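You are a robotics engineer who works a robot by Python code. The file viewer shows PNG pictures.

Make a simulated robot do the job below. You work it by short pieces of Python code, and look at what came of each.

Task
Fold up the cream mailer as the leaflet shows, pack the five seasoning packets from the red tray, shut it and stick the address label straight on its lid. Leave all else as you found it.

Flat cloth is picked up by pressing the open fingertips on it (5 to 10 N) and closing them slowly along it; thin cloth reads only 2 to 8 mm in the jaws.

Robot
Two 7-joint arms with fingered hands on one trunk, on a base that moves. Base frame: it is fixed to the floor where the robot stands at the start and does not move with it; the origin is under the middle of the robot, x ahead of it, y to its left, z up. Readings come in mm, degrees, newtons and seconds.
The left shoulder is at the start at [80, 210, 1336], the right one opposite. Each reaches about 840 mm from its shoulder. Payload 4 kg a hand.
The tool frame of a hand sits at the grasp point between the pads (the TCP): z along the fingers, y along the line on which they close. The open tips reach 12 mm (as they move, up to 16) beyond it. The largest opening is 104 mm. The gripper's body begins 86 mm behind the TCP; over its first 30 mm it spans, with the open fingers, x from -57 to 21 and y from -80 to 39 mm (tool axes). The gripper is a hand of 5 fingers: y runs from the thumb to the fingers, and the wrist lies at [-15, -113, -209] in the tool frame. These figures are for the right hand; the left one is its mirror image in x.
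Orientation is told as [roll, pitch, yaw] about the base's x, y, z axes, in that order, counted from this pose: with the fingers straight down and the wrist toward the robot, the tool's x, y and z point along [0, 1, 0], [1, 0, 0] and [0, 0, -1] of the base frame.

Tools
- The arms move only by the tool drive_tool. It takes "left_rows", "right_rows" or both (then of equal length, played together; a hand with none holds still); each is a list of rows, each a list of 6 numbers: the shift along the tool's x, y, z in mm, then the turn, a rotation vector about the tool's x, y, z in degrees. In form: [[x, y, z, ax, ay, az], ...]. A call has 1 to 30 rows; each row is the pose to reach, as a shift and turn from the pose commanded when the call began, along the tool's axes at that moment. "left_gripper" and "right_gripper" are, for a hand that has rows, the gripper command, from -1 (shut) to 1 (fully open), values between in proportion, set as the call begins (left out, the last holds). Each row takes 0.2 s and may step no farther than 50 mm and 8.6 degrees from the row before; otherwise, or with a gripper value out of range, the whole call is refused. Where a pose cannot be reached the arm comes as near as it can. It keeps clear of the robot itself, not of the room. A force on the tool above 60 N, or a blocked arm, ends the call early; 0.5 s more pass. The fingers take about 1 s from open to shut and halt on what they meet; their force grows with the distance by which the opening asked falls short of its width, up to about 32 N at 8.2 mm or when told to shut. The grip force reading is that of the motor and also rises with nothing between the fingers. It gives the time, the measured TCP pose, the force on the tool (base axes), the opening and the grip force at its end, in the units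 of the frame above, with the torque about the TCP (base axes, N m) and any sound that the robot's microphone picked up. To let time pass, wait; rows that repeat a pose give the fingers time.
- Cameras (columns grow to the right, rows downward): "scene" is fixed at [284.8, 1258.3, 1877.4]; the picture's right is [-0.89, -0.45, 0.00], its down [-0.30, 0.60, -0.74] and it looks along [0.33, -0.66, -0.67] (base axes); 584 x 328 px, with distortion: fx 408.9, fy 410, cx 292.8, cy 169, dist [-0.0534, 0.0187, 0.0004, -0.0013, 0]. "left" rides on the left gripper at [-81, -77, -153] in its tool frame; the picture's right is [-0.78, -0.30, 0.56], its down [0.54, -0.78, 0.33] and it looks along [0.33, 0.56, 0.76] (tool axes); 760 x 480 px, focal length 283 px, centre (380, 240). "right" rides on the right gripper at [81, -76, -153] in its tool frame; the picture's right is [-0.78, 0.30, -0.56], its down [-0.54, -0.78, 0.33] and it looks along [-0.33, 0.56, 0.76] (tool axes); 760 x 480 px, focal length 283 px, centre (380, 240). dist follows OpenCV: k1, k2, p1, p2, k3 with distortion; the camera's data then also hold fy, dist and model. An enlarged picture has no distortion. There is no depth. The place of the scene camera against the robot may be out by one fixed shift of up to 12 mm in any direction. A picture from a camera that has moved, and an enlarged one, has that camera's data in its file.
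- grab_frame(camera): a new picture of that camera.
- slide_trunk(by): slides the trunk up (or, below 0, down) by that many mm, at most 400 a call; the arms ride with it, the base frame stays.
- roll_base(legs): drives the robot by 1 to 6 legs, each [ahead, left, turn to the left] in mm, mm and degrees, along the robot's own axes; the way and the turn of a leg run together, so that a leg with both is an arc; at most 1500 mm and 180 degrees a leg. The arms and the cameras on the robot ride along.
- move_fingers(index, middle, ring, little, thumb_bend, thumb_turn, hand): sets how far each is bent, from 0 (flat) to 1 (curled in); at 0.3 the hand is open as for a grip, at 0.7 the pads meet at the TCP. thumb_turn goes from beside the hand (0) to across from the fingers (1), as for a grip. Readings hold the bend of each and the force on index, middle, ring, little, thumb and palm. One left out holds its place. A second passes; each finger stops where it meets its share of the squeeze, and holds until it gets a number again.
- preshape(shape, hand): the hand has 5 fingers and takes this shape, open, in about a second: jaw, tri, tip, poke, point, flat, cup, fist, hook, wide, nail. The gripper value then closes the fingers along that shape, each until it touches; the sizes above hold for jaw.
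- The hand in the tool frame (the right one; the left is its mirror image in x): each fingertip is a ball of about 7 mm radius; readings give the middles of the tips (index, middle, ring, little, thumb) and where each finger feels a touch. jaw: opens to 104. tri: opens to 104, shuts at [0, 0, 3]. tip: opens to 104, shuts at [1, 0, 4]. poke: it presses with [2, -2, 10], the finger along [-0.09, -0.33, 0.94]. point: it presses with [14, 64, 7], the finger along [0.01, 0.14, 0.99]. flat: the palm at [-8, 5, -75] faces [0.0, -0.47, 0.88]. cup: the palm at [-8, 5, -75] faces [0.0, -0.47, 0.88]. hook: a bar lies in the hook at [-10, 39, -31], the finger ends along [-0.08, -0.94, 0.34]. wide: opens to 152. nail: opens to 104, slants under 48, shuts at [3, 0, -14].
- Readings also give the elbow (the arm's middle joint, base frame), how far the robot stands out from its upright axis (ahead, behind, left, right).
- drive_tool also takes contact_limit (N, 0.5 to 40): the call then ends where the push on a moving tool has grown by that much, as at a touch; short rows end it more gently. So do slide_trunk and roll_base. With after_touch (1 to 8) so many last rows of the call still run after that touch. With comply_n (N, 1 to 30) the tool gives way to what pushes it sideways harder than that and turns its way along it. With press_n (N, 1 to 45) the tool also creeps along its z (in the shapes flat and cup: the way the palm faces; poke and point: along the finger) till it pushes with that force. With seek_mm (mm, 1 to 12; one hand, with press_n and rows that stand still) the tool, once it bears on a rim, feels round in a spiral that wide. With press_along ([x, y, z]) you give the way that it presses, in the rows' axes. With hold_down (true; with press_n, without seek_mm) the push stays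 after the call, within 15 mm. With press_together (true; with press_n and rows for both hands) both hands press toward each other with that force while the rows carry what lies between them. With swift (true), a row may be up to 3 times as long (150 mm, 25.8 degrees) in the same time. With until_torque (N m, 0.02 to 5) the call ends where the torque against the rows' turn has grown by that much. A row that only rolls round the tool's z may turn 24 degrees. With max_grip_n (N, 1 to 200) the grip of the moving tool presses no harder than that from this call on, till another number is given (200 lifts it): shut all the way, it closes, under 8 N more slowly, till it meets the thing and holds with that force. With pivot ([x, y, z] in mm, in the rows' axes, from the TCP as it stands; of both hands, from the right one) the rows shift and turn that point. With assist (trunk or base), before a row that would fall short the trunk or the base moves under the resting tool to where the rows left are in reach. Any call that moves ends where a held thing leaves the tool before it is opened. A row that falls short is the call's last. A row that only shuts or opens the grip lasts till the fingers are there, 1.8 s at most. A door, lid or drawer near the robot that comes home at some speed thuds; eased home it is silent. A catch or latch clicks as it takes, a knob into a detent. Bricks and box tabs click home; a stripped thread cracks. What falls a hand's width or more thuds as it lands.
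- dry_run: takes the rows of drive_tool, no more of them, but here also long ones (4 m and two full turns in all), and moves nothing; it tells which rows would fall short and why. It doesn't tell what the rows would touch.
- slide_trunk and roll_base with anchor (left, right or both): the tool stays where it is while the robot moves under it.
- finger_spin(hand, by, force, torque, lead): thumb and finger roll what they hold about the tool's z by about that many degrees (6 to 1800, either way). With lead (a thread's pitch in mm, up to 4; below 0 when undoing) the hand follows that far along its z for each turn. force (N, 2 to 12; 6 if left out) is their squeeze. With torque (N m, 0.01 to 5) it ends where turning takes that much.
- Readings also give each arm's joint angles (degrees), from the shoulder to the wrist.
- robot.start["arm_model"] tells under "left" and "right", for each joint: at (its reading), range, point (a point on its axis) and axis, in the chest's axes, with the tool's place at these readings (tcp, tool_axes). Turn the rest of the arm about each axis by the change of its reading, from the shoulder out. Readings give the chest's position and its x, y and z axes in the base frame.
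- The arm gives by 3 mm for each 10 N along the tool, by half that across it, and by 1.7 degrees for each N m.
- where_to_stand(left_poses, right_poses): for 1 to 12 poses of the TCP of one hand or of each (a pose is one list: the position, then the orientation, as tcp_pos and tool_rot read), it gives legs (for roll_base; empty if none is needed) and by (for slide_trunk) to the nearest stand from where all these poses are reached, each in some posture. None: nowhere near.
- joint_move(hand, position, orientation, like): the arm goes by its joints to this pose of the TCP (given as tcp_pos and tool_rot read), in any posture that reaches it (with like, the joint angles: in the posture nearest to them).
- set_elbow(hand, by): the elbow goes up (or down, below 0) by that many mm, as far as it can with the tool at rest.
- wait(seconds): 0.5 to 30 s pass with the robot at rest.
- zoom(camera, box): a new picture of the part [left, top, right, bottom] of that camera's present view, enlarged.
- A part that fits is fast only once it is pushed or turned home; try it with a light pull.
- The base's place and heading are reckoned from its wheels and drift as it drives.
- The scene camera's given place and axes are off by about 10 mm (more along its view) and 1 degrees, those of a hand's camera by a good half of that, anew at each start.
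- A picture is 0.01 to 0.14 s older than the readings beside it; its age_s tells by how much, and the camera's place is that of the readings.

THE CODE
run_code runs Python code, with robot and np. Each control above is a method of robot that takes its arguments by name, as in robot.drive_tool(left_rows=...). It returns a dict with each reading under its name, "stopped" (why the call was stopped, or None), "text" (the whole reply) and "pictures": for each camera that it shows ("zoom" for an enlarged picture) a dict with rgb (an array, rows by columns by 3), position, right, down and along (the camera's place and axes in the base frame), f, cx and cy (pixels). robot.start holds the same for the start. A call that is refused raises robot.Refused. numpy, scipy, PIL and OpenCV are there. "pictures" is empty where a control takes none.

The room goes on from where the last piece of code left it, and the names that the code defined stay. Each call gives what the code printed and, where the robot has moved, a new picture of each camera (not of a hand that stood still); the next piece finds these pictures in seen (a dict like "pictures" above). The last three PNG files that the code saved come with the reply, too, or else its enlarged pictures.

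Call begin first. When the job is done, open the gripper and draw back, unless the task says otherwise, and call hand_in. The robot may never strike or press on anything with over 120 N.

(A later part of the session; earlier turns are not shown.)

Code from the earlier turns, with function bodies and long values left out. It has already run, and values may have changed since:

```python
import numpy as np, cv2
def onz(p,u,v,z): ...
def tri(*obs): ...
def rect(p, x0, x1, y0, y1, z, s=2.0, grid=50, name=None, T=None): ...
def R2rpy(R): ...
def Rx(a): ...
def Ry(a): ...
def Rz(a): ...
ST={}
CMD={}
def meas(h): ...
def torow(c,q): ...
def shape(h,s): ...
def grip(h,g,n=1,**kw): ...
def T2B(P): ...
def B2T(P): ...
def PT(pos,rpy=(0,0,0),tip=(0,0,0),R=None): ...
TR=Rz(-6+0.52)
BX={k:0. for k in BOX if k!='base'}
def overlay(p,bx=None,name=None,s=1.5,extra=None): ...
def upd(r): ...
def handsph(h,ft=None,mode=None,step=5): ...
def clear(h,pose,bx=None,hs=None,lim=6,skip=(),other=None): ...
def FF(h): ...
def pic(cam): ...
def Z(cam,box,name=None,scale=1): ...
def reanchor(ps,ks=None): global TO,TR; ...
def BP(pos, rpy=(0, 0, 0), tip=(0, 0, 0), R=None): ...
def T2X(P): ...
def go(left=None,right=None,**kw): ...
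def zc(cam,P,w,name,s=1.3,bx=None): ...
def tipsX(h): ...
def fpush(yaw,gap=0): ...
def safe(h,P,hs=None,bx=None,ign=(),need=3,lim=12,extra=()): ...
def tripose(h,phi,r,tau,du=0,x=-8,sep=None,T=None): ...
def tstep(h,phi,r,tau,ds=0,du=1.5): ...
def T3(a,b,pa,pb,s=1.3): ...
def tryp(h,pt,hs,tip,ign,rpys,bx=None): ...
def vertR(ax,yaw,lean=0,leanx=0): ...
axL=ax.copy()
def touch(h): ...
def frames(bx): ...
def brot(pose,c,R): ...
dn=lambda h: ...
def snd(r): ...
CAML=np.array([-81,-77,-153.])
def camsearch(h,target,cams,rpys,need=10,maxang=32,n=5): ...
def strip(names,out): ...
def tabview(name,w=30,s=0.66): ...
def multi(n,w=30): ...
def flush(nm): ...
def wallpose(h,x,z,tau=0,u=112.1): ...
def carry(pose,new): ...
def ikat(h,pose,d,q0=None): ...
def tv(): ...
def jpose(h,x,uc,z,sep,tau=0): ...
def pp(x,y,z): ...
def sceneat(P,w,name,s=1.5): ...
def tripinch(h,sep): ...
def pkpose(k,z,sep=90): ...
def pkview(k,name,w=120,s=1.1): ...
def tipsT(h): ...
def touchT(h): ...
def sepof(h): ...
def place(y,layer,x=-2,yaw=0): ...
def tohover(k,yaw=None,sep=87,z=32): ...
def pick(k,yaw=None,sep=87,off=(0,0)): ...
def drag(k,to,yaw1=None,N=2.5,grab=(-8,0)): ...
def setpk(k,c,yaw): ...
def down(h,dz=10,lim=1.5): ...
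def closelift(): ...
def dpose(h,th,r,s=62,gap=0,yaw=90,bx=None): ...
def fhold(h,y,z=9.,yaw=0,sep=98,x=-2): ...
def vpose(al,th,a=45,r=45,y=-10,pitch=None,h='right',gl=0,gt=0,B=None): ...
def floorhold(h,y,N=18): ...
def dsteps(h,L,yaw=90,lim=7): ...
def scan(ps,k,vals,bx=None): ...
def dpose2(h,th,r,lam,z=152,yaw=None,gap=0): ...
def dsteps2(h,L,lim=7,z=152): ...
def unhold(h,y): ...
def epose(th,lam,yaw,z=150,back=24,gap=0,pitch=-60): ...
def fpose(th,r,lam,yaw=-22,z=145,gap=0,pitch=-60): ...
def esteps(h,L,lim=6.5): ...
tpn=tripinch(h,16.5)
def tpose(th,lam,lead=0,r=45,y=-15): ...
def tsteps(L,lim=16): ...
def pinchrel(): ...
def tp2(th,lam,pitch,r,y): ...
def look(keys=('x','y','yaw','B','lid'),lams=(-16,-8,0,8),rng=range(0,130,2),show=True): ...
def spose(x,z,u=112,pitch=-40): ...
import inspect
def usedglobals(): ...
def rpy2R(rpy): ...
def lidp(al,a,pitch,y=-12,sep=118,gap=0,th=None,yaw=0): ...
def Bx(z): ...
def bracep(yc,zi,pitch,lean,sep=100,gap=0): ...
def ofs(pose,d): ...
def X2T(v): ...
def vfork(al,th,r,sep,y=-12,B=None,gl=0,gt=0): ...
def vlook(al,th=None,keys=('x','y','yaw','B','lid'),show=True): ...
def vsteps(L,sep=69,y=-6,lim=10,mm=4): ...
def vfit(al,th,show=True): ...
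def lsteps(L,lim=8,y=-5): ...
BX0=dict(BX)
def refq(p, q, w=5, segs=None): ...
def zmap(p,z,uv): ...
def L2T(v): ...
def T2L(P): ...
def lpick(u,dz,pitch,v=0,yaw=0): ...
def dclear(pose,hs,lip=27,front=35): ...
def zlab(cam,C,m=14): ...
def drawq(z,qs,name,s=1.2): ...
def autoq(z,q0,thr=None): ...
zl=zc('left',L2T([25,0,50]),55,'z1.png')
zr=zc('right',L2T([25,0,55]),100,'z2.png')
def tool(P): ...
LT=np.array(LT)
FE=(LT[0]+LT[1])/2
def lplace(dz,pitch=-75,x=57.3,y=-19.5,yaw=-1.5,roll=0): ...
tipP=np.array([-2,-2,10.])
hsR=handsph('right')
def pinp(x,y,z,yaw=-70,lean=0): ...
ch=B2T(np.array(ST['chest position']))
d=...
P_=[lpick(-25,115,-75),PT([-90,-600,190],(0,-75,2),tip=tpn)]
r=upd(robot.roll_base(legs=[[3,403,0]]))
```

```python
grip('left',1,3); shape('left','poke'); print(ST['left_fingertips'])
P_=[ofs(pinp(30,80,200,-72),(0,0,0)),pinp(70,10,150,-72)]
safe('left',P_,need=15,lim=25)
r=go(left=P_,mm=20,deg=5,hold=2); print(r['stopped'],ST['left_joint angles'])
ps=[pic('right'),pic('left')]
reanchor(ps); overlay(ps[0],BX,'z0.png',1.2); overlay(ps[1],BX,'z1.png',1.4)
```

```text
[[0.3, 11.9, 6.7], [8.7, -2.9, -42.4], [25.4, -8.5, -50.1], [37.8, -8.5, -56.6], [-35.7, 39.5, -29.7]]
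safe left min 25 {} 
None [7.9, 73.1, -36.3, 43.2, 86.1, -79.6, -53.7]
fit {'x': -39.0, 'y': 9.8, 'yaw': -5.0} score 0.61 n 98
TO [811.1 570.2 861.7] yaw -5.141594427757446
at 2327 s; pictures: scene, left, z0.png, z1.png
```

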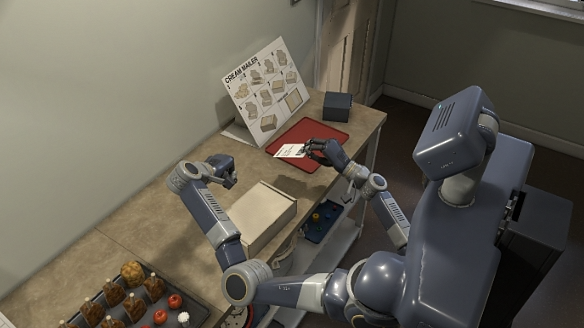

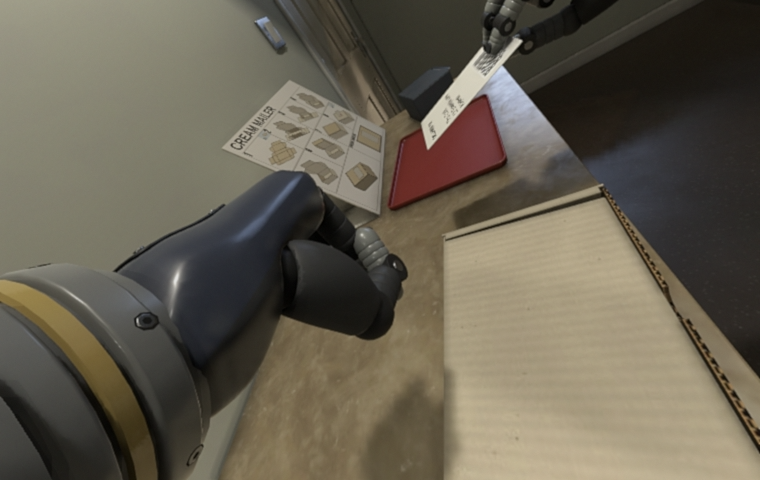

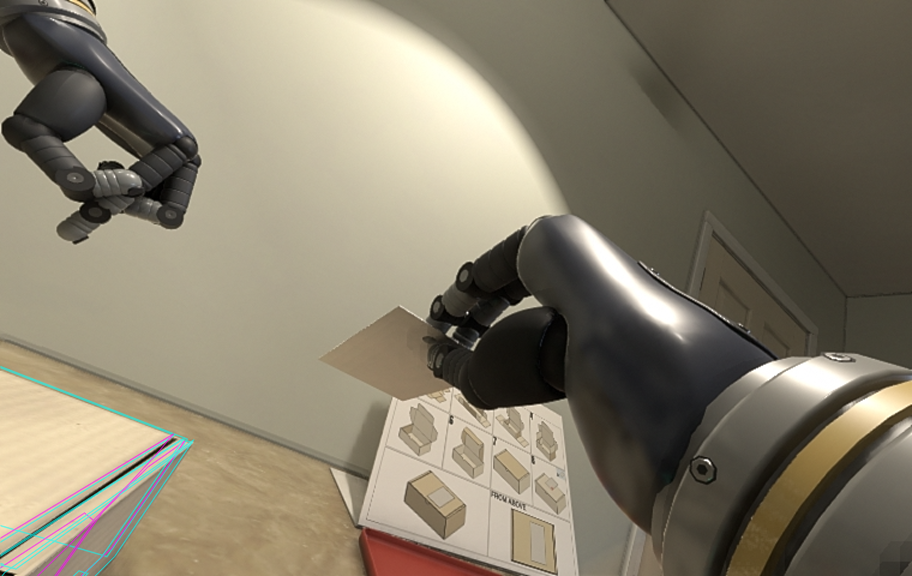

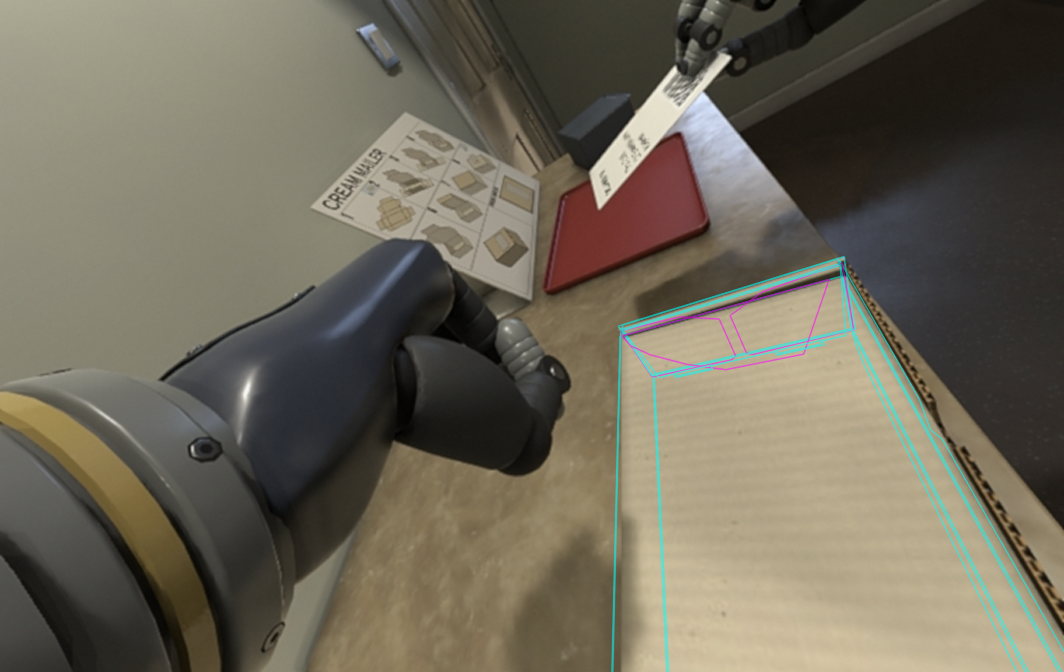

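```python
print(ST['left_fingertips'])
P_=[pinp(50,105,160,-72)]; safe('left',P_,need=15,lim=25)
r=go(left=P_,mm=20,deg=5,hold=2)
zb=pic('left'); overlay(zb,BX,'z0.png',1.5)
P_=[lplace(70,y=-110),lplace(55),lplace(25)]
safe('right',P_,need=15,lim=25,extra=[lplace(0),ofs(lplace(0),(-60,0,0))])
r=go(right=P_,mm=8,deg=2.5,hold=2); print(r['stopped'],ST['right_finger forces'],ST['right_joint angles'])
```

```text
[[-4.1, -9.4, -1.2], [9.5, -3.3, -46.5], [24.5, -6.6, -55.3], [36.8, -9.6, -62.0], [-16.3, 7.1, -39.7]]
safe left min 25 {} 
safe right min 25 {} right hand would fall short: row 5 (row 5: the arm would meet the robot's body; short by 20.0 mm and 0.0 degrees; another posture of the arm reaches the last pose; with assist the robot looks for a place from which the rows are in reach)
right fingertips at the last pose, as now bent (base frame): [
Traceback (most recent call last):
  File "code309", line 6, in <module>
    safe('right',P_,need=15,lim=25,extra=[lplace(0),ofs(lplace(0),(-60,0,0))])
    ~~~~^^^^^^^^^^^^^^^^^^^^^^^^^^^^^^^^^^^^^^^^^^^^^^^^^^^^^^^^^^^^^^^^^^^^^^
  File "code152", line 11, in safe
    if m<need or not ok: raise RuntimeError('path not safe')
                         ^^^^^^^^^^^^^^^^^^^^^^^^^^^^^^^^^^^
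RuntimeError: path not safe
at 2329 s; pictures: scene, left, z0.png
```

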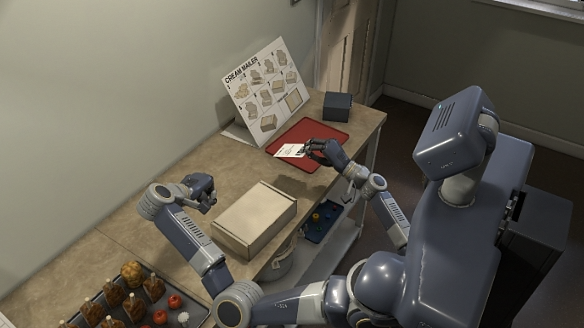

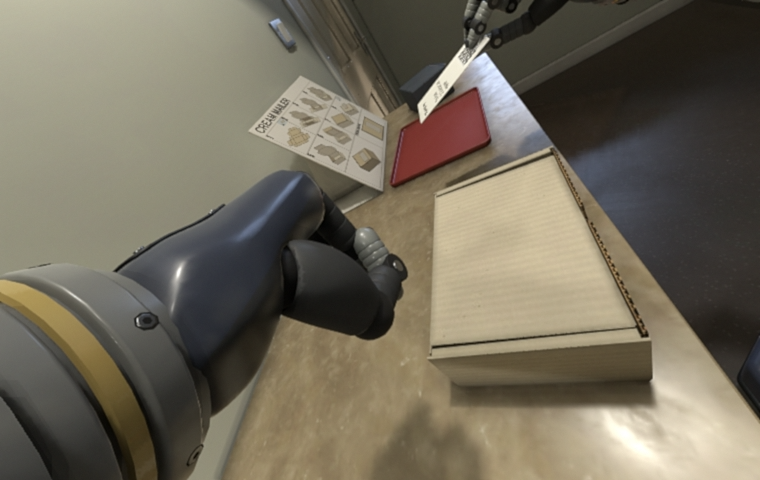

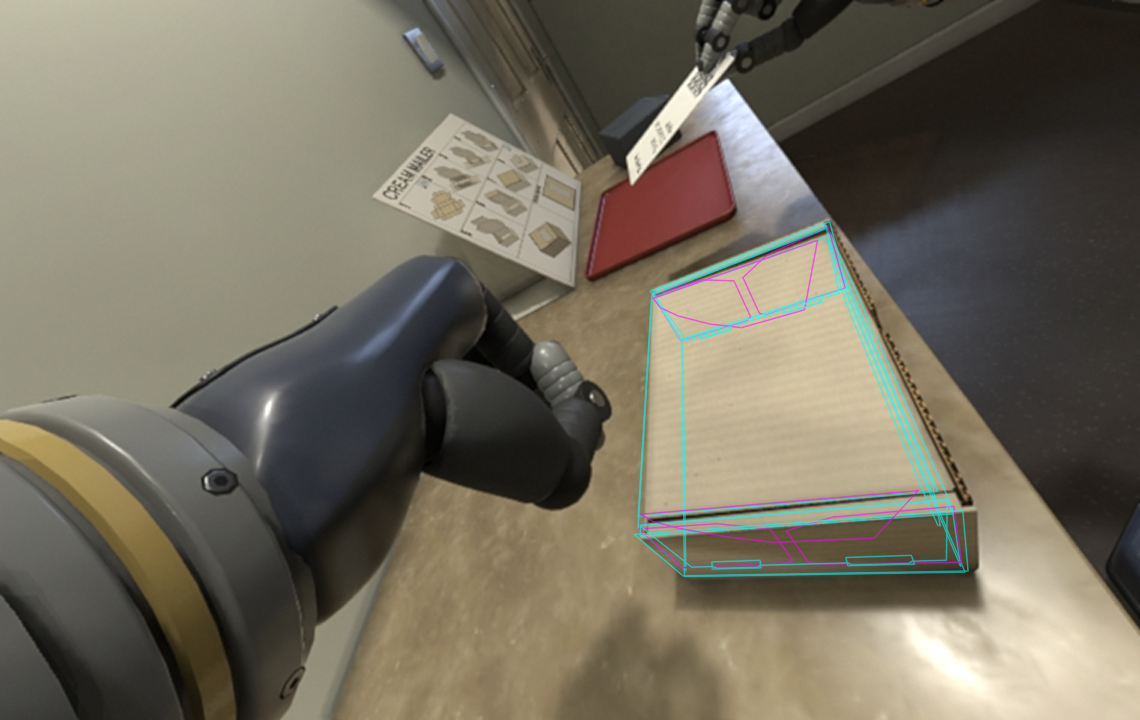

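```python
r=upd(robot.roll_base(legs=[[-15,70,0]])); print(r['stopped'],ST['robot x, y, heading'],snd(r),ST['right_finger forces'])
upd(robot.wait(seconds=0.5))
for h_ in('left','right'): CMD[h_]=meas(h_)
P_=[pinp(45,100,160,-72)]; safe('left',P_,need=15,lim=25)
r=go(left=P_,mm=20,deg=5,hold=2)
P_=[lplace(70,y=-110),lplace(55),lplace(25)]
print(robot.dry_run(right_rows=[torow(CMD['right'],p) for p in P_+[lplace(0),ofs(lplace(0),(-30,0,0)),ofs(lplace(0),(-60,0,0)),ofs(lplace(0),(-60,0,80))]])['text'][:300])
zb=Z('left',[400,110,700,420],'z0.png',1.6); print(zb['rgb'].shape)
```

```text
None [208.3, 719.5, -5.4] [] [4.3, 5.1, 0.1, 0.0, 9.3, 0.1]
safe left min 25 {} 
right hand would fall short: row 7 (row 7: the arm would meet the robot's body; short by 36.0 mm and 0.0 degrees; another posture of the arm reaches the last pose; with assist the robot looks for a place from which the rows are in reach)
right fingertips at the last pose, as now bent (base frame): [
(480, 760, 3)
at 2332 s; pictures: scene, right, left, z0.png
```

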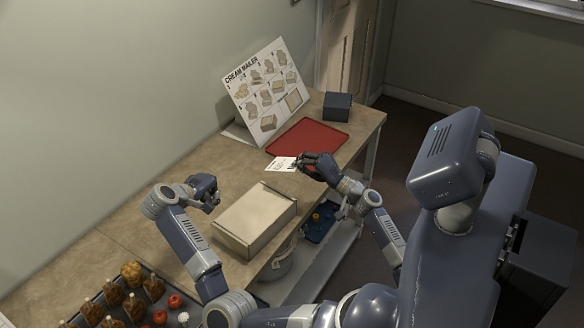

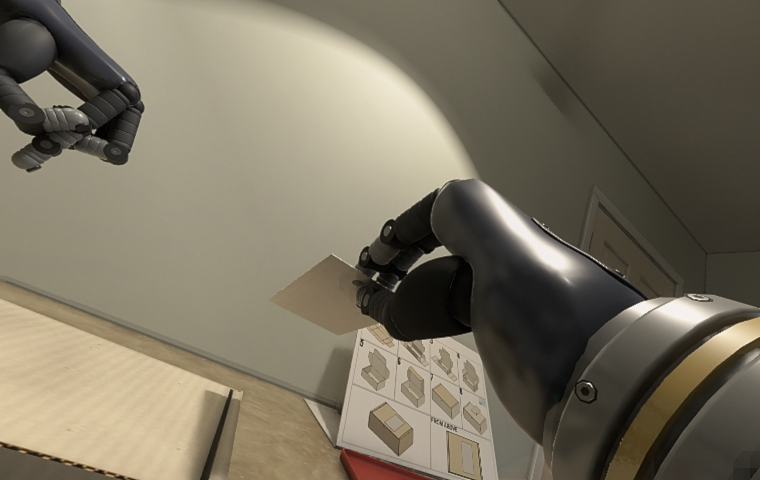

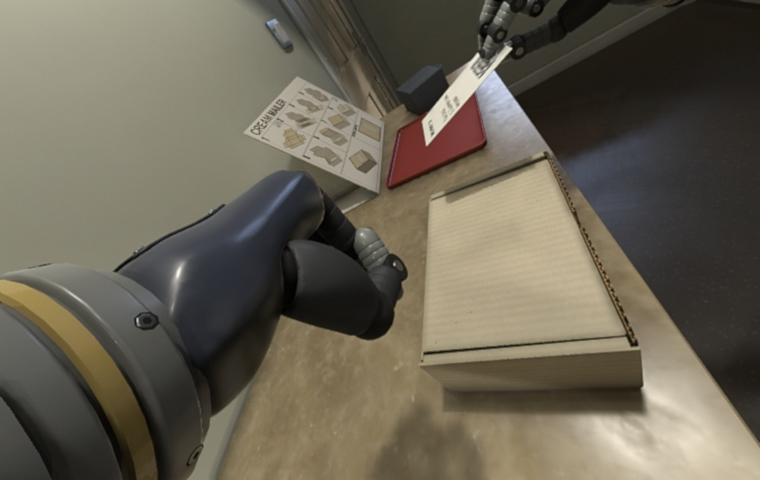

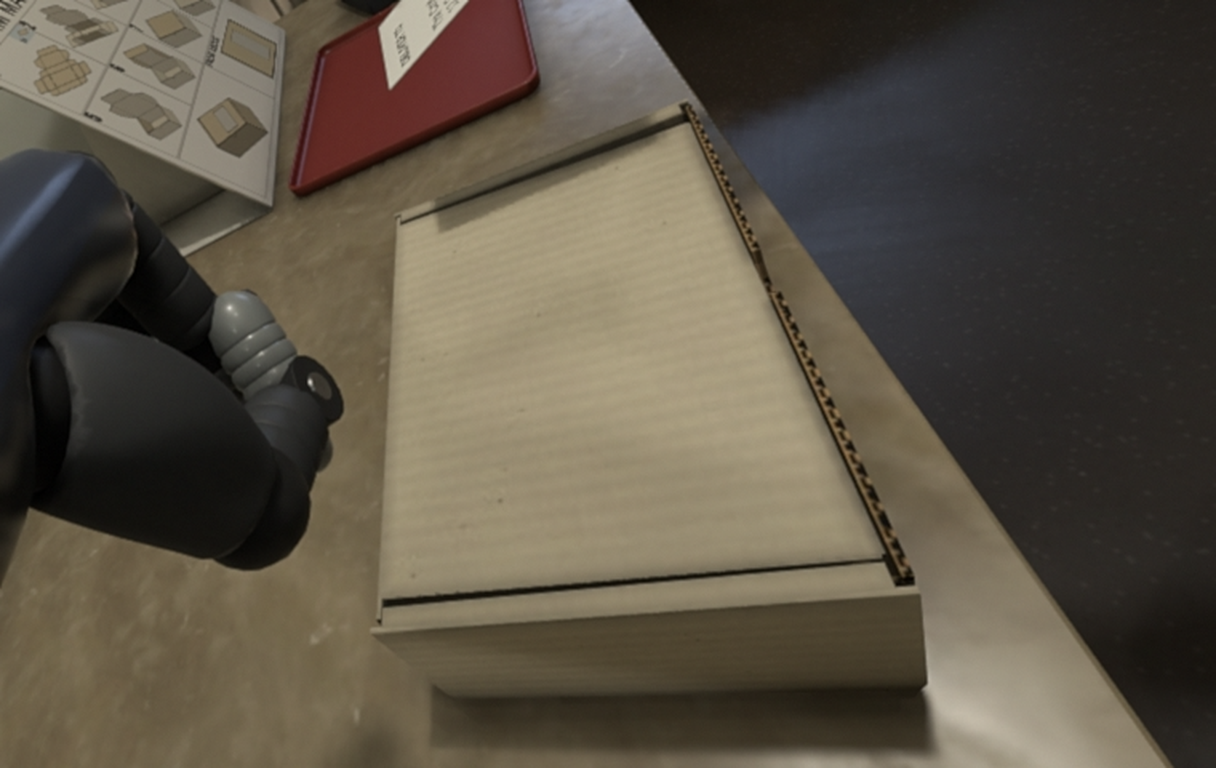

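```python
uv=np.array([(396,215),(686,101),(921,593),(372,633)])/1.6-0.2
mod=np.array([[76.2,-117],[-76.2,-117],[-76.2,117],[76.2,117]])
for z in (70,72,74):
    W_=np.array([B2T(onz(zb,*u,T2B([0,0,z])[2])) for u in uv]); print(z,[np.linalg.norm(W_[i]-W_[i-1]).round(1) for i in range(4)],W_.mean(0).round(1))
W_=np.array([B2T(onz(zb,*u,T2B([0,0,72])[2])) for u in uv])[:,:2]; c=W_.mean(0); A=(W_-c).T@mod; yw=np.degrees(np.arctan2(A[1,0]-A[0,1],A[0,0]+A[1,1])); print(c,yw,((W_-c)@Rz(yw)[:2,:2]).round(1))
BX.update(x=c[0],y=c[1],yaw=yw)
for nm,u,z in [('lid BR',(400,224),72.5),('lid FR',(690,120),69),('lid FL',(884,558),69),('lid BL',(383,600),72.5),('F top L',(905,573),71.5),('F top R',(690,110),71.5)]:
    print(nm,T2X(B2T(onz(zb,u[0]/1.6,u[1]/1.6,T2B([0,0,z])[2]))).round(1))
def X2B(P): return T2B(np.array(P,float)@Rz(BX['yaw']).T+[BX['x'],BX['y'],0])
im=rect(zb,-100,100,-140,140,71,s=3.5,grid=20,name='z0.png',T=X2B)
overlay(pic('right'),BX,'z1.png',1.3)
```

```text
70 [233.8, 149.4, 232.9, 150.8] [-42.3   7.5  70. ]
72 [231.7, 148.1, 230.8, 149.4] [-42.6   9.4  72. ]
74 [229.6, 146.7, 228.7, 148.1] [-42.9  11.3  74. ]
[-42.6   9.4] -4.267581112422511 [[  74.2 -116.1]
 [ -73.9 -115.1]
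 [ -74.9  115.7]
 [  74.6  115.6]]
lid BR [  70.9 -105.4   72.5]
lid FR [ -72.6 -103.9   69. ]
lid FL [-71.3 105.   69. ]
lid BL [ 70.5 104.7  72.5]
F top L [-73.7 110.4  71.5]
F top R [ -73.9 -107.7   71.5]
at 2332 s; pictures: z0.png, z1.png
```

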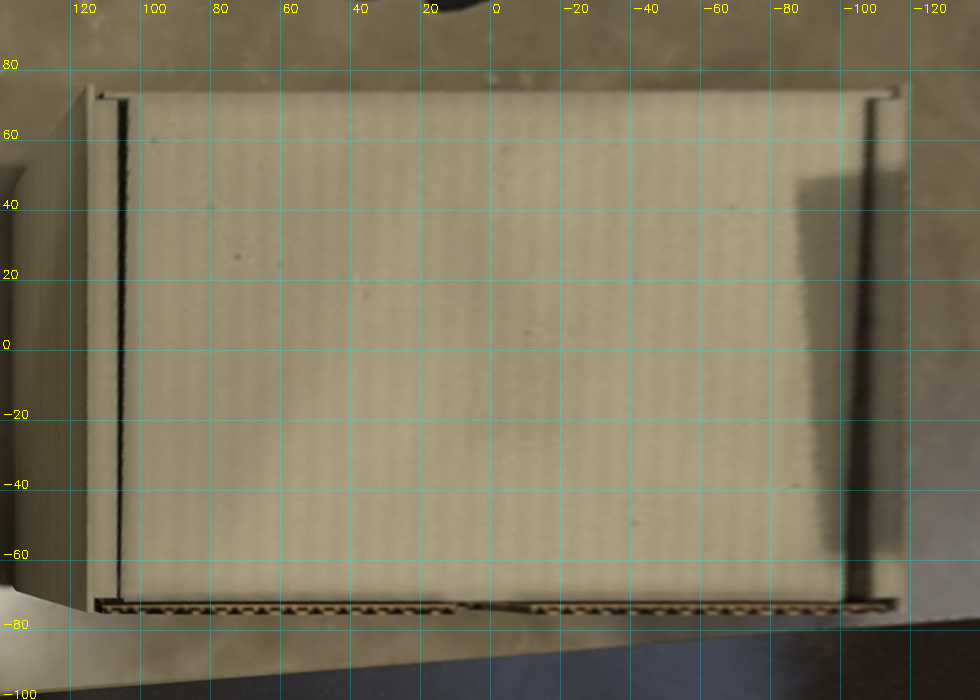

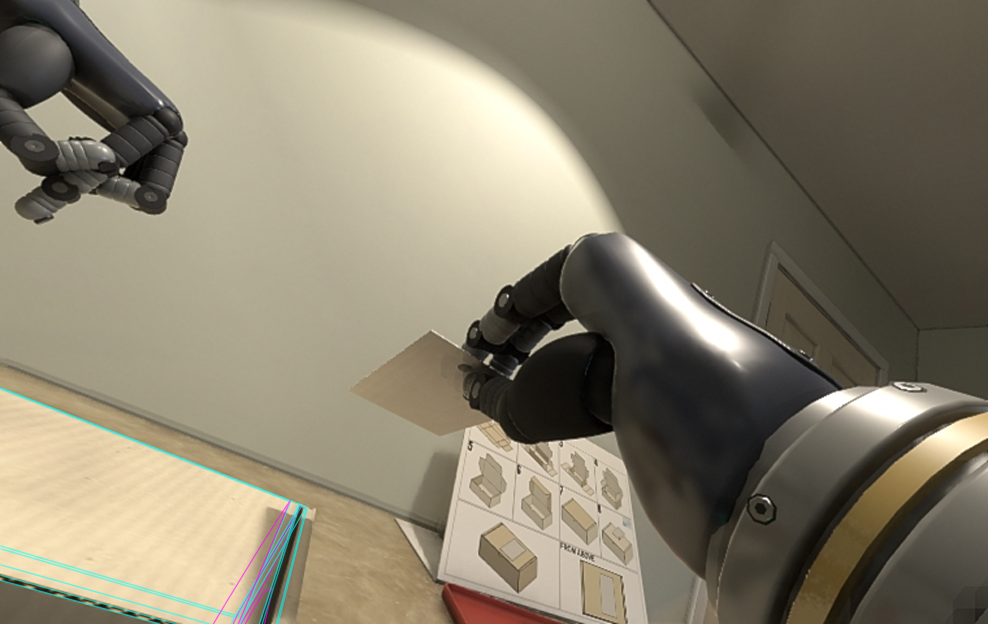

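```python
BX.update(x=-42.3,y=7.3,yaw=-4.3)
P_=[lplace(70,y=-110),lplace(55),lplace(20)]
safe('right',P_,need=15,lim=25)
r=go(right=P_,mm=8,deg=2.5,hold=3); print(r['stopped'],ST['right_finger forces'],ST['right_joint angles'])
def lcorn():
    p,R=meas('right'); C=np.array([LT[0],LT[1],LT[1]+LT[2]-LT[0],LT[2]]); return np.array([B2T(p+R@c) for c in C])
C_=lcorn(); print(T2X(C_).round(1))
zl,q0l=zlab('left',C_,20); zr,q0r=zlab('right',C_,20); drawq(zl,[q0l],'z0.png',1.3); drawq(zr,[q0r],'z1.png',1.3)
```

```text
safe right min 25 {} 
None [4.1, 5.0, 0.0, 0.1, 9.2, 0.0] [81.7, -52.4, -59.3, 102.3, 112.3, -40.7, -156.5]
[[ 56.8  20.5  90. ]
 [ 57.3 -55.6  91.1]
 [-49.9 -55.7 130.5]
 [-50.5  20.4 129.4]]
at 2338 s; pictures: scene, right, z0.png, z1.png
```

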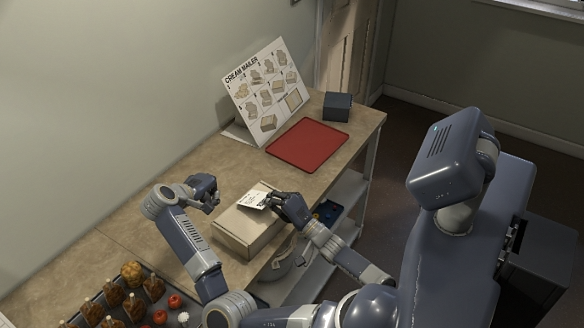

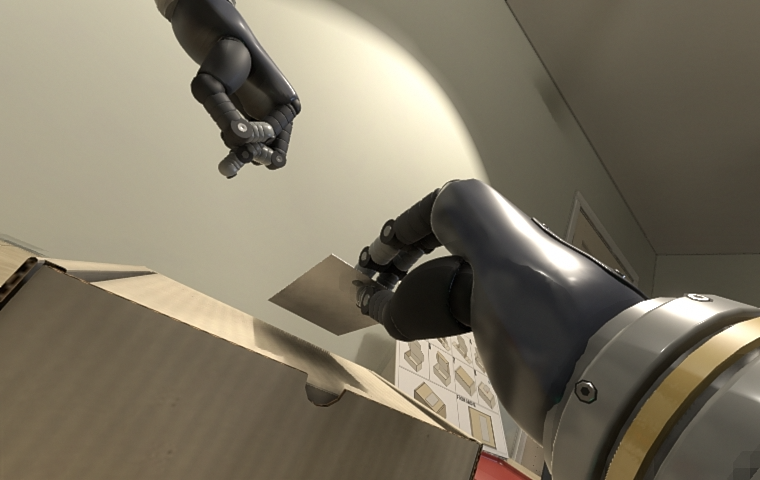

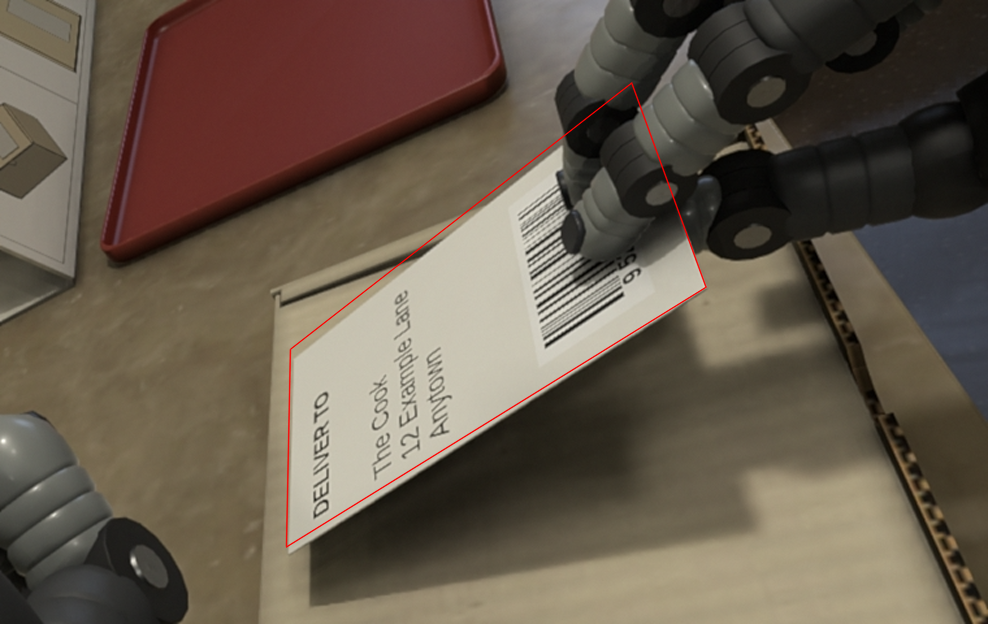

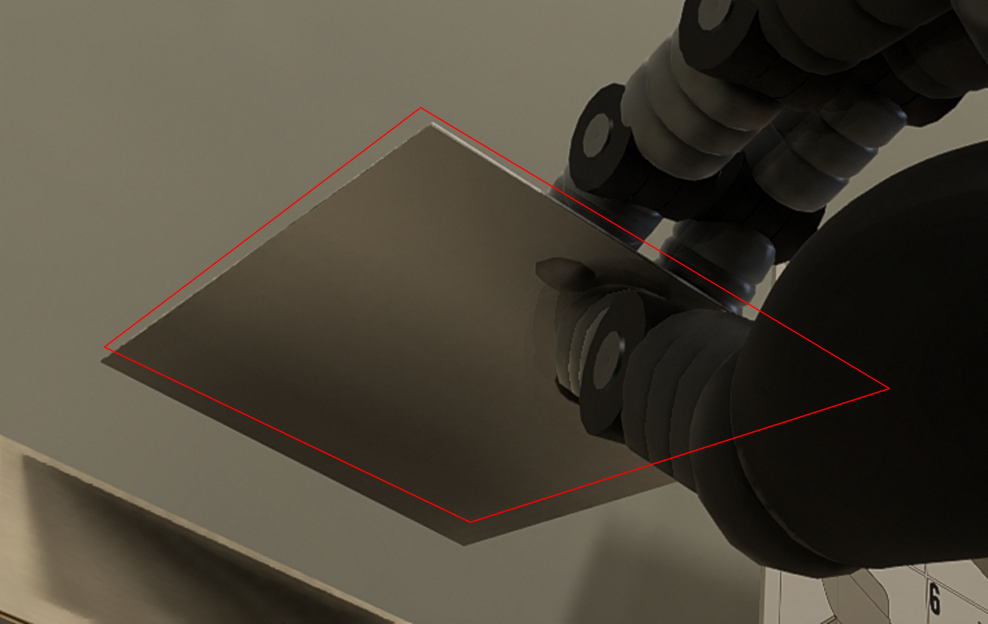

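```python
def ltri(pl_,pr_,s=1.3):
    out=[]
    for a,b in zip(pl_,pr_):
        X,res=tri((zl,a[0]/s,a[1]/s),(zr,b[0]/s,b[1]/s)); out.append(X); print(T2X(B2T(X)).round(1),tool(X).round(1),res)
    return np.array(out)
Xb=ltri([(289,553),(292,361),(706,289)],[(101,361),(464,546),(433,123)])
Xx=T2X(np.array([B2T(x) for x in Xb])); print(np.linalg.norm(Xx[0]-Xx[1]),np.linalg.norm(Xx[0]-Xx[2]))
d=Xx[0]-Xx[2]; e_=Xx[0]-Xx[1]; print('yaw long',np.degrees(np.arctan2(d[1],d[0])),'slope',np.degrees(np.arcsin(-d[2]/np.linalg.norm(d))),'yaw short',np.degrees(np.arctan2(-e_[0],e_[1])),'roll',np.degrees(np.arctan2(e_[2],e_[1])))
print([ (j['range']) for j in robot.start['arm_model']['right']['joints']] if 'joints' in robot.start['arm_model']['right'] else robot.start['arm_model']['right'])
zb=Z('left',[400,110,700,420]); im=rect(zb,-100,100,-140,140,70.5,s=3.5,grid=20,name='z0.png',T=X2B)
```

```text
[57.3 19.9 87.4] [ 39.5 -12.8 104.3] [0.5, 0.5]
[ 59.  -56.9  86.2] [-37.3 -13.3 108.4] [0.7, 0.7]
[-50.7  18.7 128.1] [ 35.2  -1.1 -10.4] [0.7, 0.7]
76.88010679002768 115.33508570593598
yaw long 0.6675360290908813 slope 20.65640642873102 yaw short 1.3160531910493947 roll 0.8787698883216647
{'at': [46.63, 40.81, -11.89, 91.85, 28.5, -98.13, -22.66], 'range': [[-107.0, 107.0], [-66.0, 124.0], [-147.0, 147.0], [2.0, 147.0], [-164.0, 164.0], [-115.0, 115.0], [-172.0, 172.0]], 'point': [[77.1, -209.2, 70.4], [77.2, -209.3, 0.4], [117.8, -252.0, -67.6], [199.2, -344.0, -239.2], [251.4, -370.8, -160.6], [382.4, -448.5, -24.9], [424.8, -448.5, -80.7]], 'axis': [[0.0021, -0.0006, -1.0], [-0.7269, -0.6867, -0.0011], [0.4503, -0.4754, -0.7557], [-0.6045, -0.7853, 0.1338], [0.6422, -0.381, 0.6651], [-0.3063, -0.923, -0.233], [0.6048, 0.0004, -0.7964]], 'slides': [False, False, False, False, False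, False, False], 'tcp': [496.7, -433.4, -233.7], 'tool_axes': [[-0.0005, 1.0, 0.0], [1.0, 0.0005, 0.0037], [0.0037, 0.0, -1.0]]}
at 2338 s; pictures: z0.png
```

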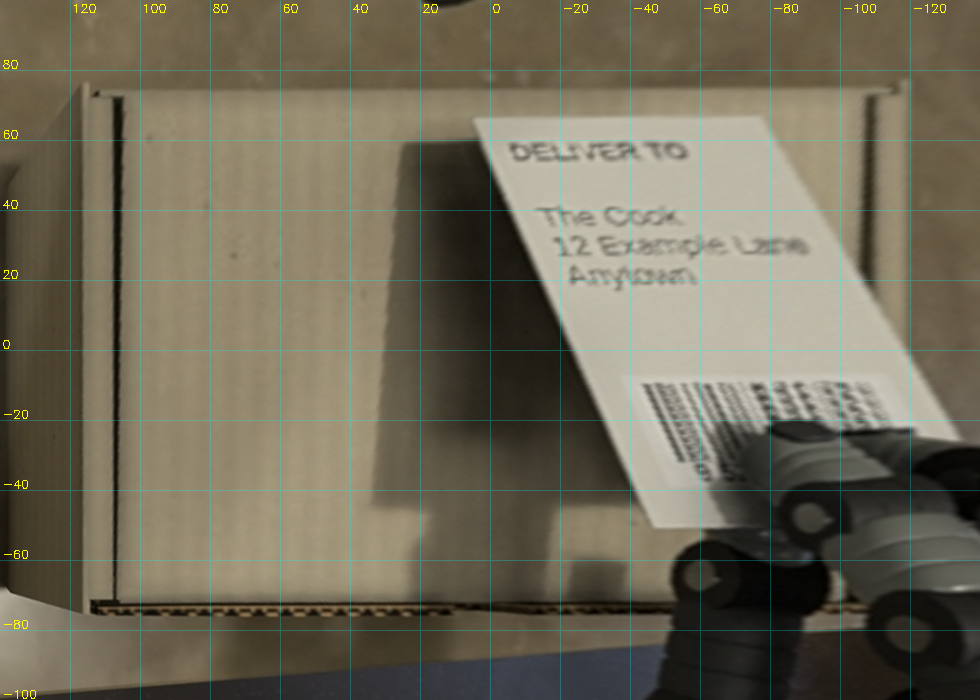

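```python
LT=np.array([tool(x) for x in Xb])
def adj(pose,c,d=(0,0,0),roll=0,pitch=0,yaw=0):
    Rw=TR@Rz(BX['yaw']); Q=Rw@Rz(yaw)@Ry(pitch)@Rx(roll)@Rw.T; cb=X2B(c)
    return (cb+Q@(pose[0]-cb)+Rw@np.array(d,float),Q@pose[1])
fe=(Xx[0]+Xx[1])/2
p_=adj(CMD['right'],fe,(57.3-fe[0],-19.5-fe[1],74.5-fe[2]),roll=-0.8,yaw=-0.5)
r=go(right=p_,mm=2,hold=3); print(r['stopped'],ST['right_finger forces'],ST['right_joint angles'],FF('right'))
C_=lcorn(); print(T2X(C_).round(1))
zl,q0l=zlab('left',C_,20); zr,q0r=zlab('right',C_,20); drawq(zl,[q0l],'z0.png',1.3); drawq(zr,[q0r],'z1.png',1.3)
zb=Z('left',[400,110,700,420]); im=rect(zb,-100,100,-140,140,70.5,s=3.5,grid=20,name='z2.png',T=X2B)
```

```text
None [4.4, 5.0, 0.0, 0.0, 9.2, 0.0] [82.0, -52.2, -57.9, 100.2, 114.2, -42.9, -159.0] [-0.3 -0.2 -0.3]
[[ 57.5  18.   75.2]
 [ 58.7 -58.9  74.8]
 [-49.3 -59.  115.3]
 [-50.5  17.9 115.7]]
at 2340 s; pictures: scene, right, z0.png, z1.png, z2.png
```

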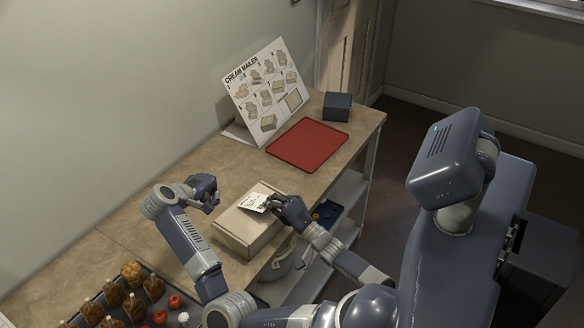

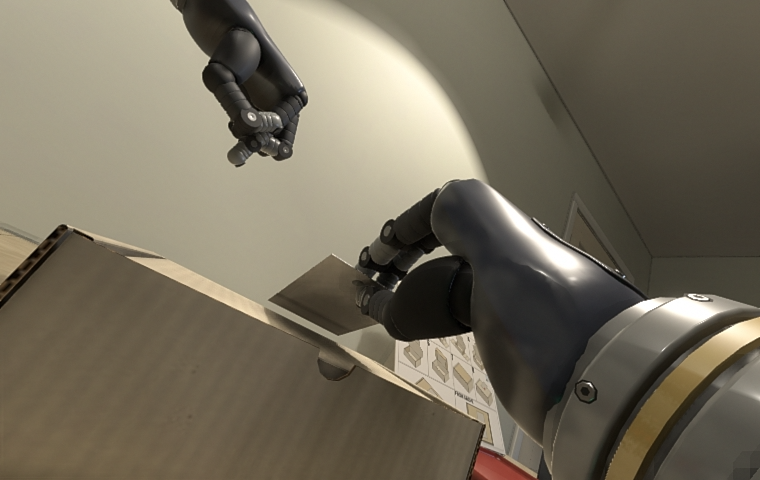

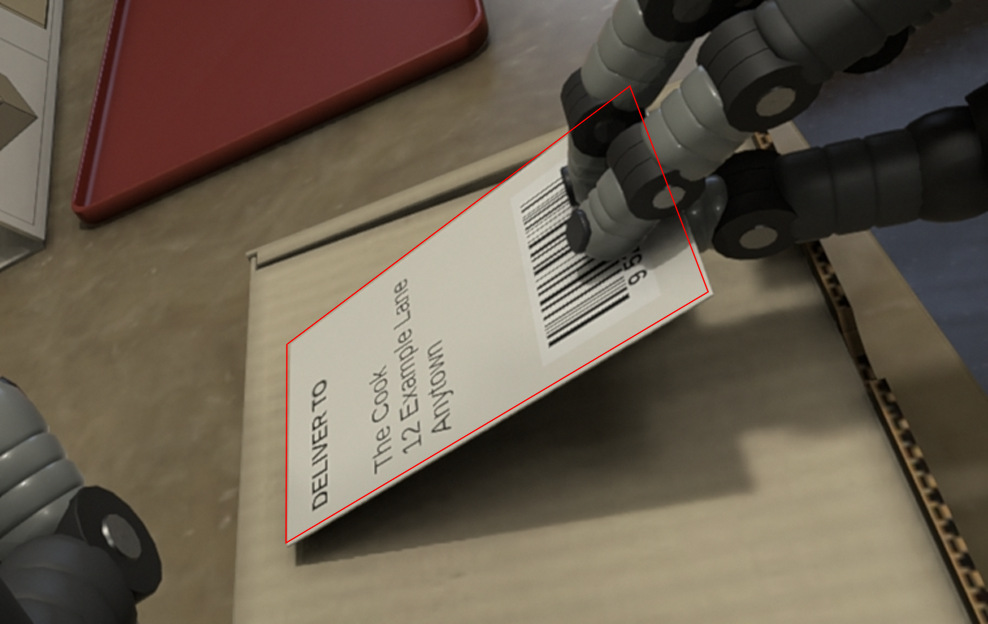

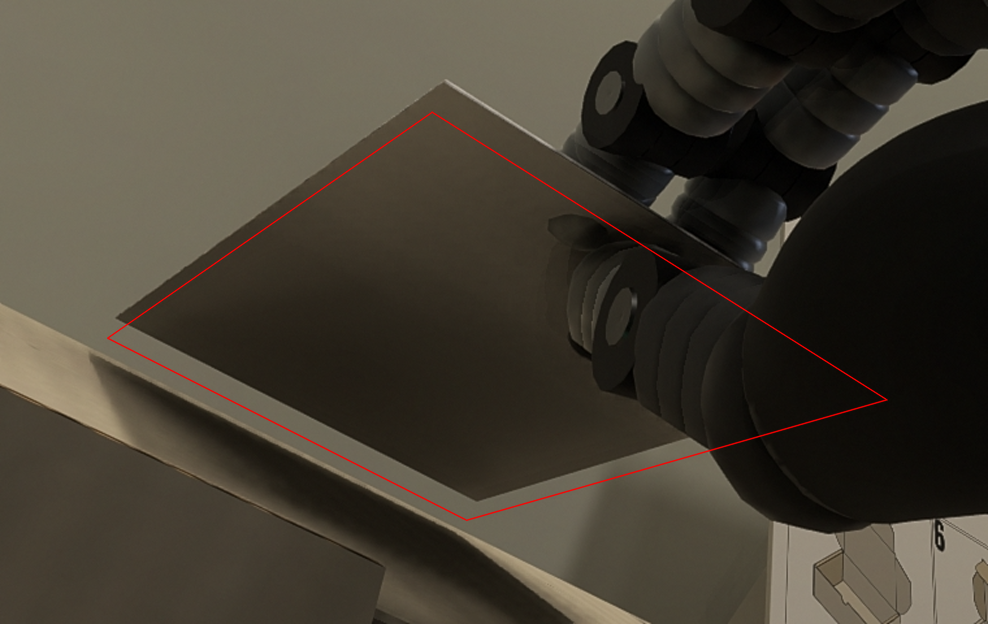

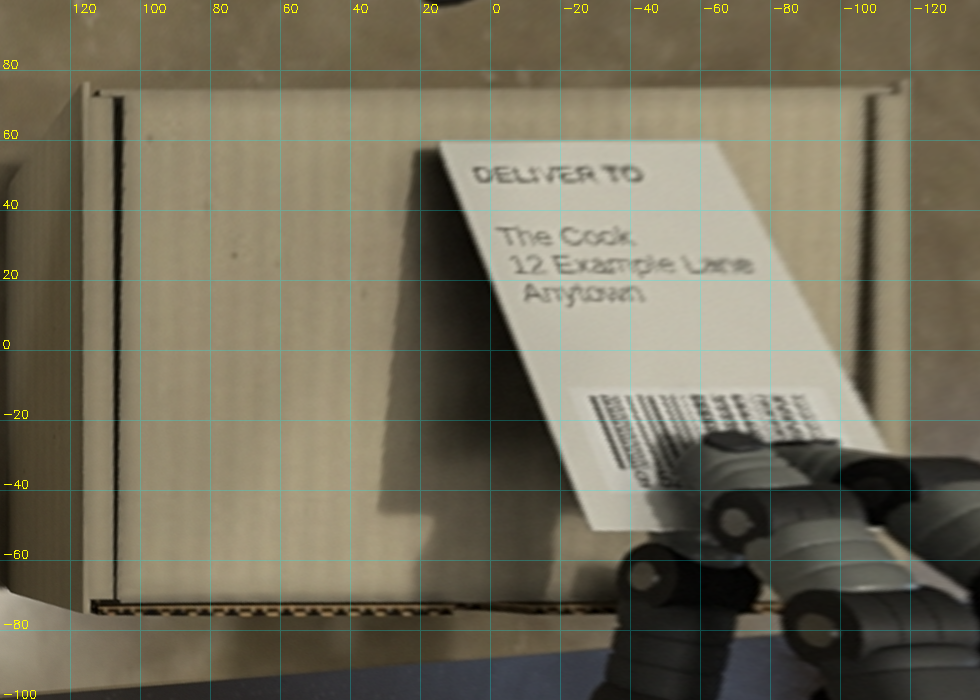

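```python
p_=ofs(CMD['right'],(1.0,-0.4,-7.5))
r=go(right=p_,mm=1,hold=3); print(r['stopped'],ST['right_finger forces'],ST['right_joint angles'],FF('right'),snd(r))
C_=lcorn(); print(T2X(C_).round(1))
zl,q0l=zlab('left',C_,20); zr,q0r=zlab('right',C_,20); drawq(zl,[],'z0.png',1.3); drawq(zr,[],'z1.png',1.3)
zb=Z('left',[400,110,700,420]); im=rect(zb,-100,100,-140,140,70.5,s=3.5,grid=20,name='z2.png',T=X2B)
```

```text
None [4.2, 5.0, 0.0, 0.1, 9.2, 0.0] [82.6, -51.9, -57.3, 98.8, 114.8, -44.2, -159.5] [-0.2 -0.1 -0.3] []
[[ 58.2  18.5  69.3]
 [ 59.3 -58.4  68.9]
 [-48.6 -58.4 109.4]
 [-49.8  18.4 109.8]]
at 2342 s; pictures: scene, right, z0.png, z1.png, z2.png
```

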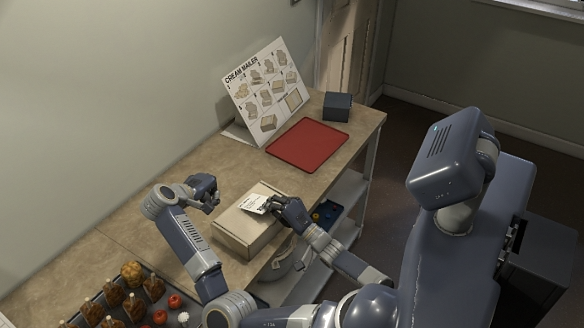

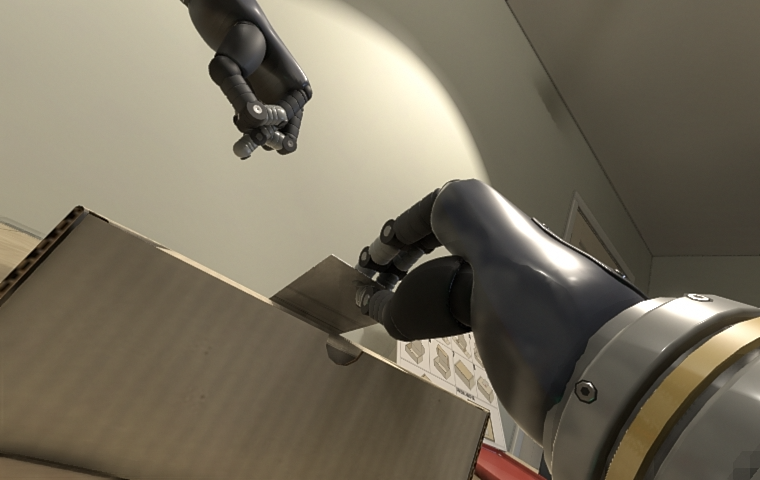

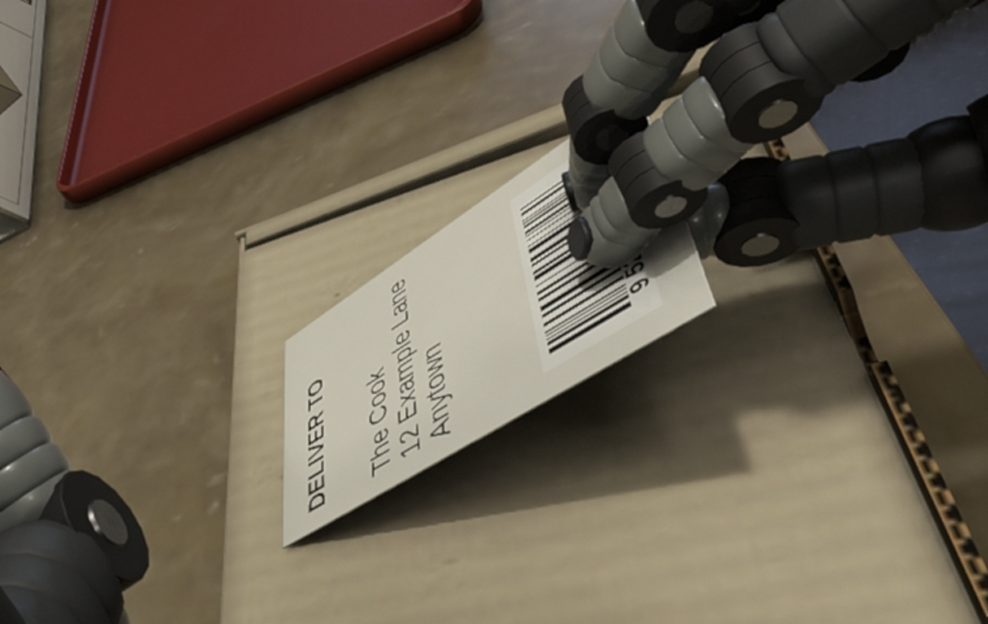

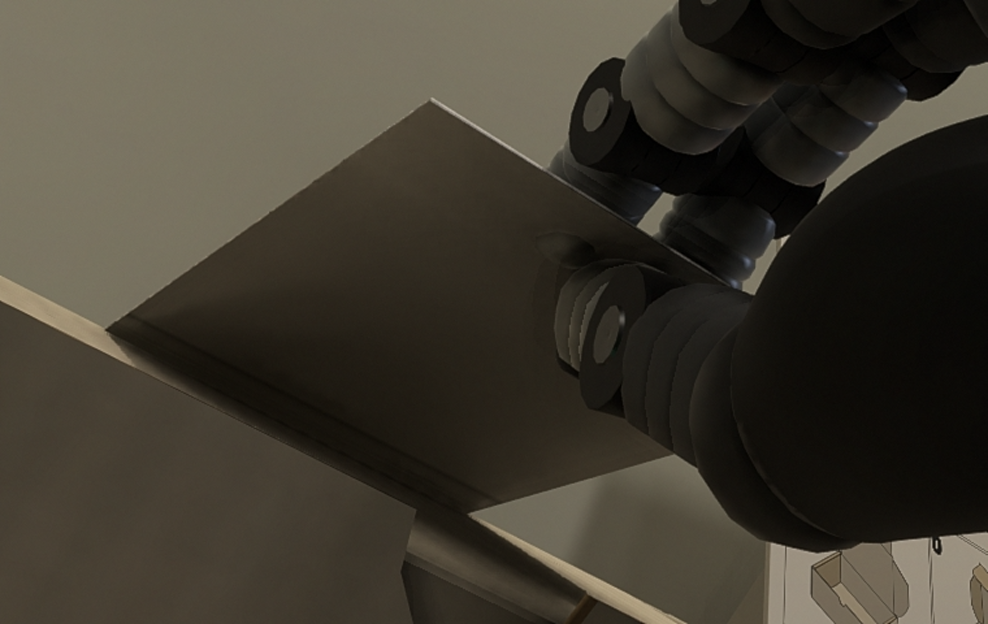

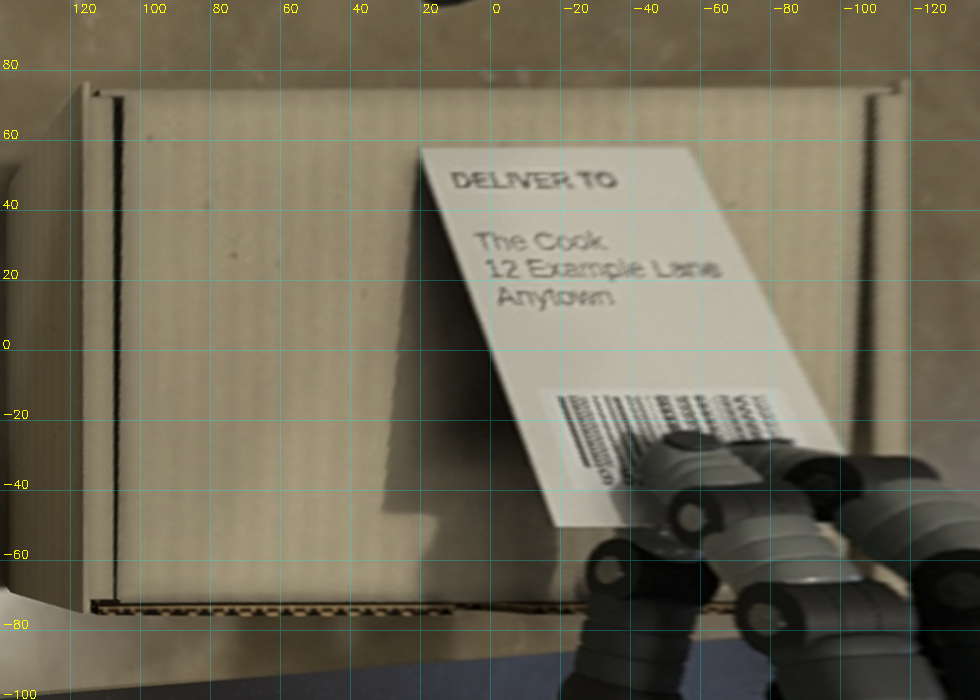

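```python
print(ST['left_fingertips'],ST['left_bend'],ST['left_finger forces'],ST['left_shape'],axL)
ti=np.array(ST['left_fingertips'][0])
def pinc(x,y,z,yaw=-72,lean=0): return BP([x,y,z],R=vertR(axL,yaw,lean),tip=ti)
P_=[pinc(52,20,135),pinc(49,-18.6,110),pinc(48,-18.6,94)]
safe('left',P_,need=8,lim=25,extra=[pinc(48,-18.6,78)])
r=go(left=P_,mm=12,hold=2); print(r['stopped'],ST['left_joint angles'],tipsX('left').round(1))
zc('right',X2T([48,-18,85]),90,'z0.png')
```

```text
[[-4.1, -9.4, -1.2], [9.5, -3.3, -46.5], [24.5, -6.6, -55.3], [36.8, -9.6, -62.0], [-16.3, 7.1, -39.7]] [0.74, 0.93, 0.95, 0.96, 1.0, 0.86] [0.0, 0.1, 0.0, 0.0, 0.1, 0.0] poke [ 0.1 -0.3  0.9]
safe left min 15.2 {('ix2', 'lid'): (15.2, 16)} 
None [-3.4, 68.4, -37.6, 38.4, 82.6, -67.2, -54.1] [[ 47.9 -19.6  93.8]
 [ 62.1  -5.4 137. ]
 [ 75.3   4.9 142.8]
 [ 86.   13.5 147. ]
 [ 40.8 -24.5 136.5]]
at 2345 s; pictures: scene, left, z0.png
```

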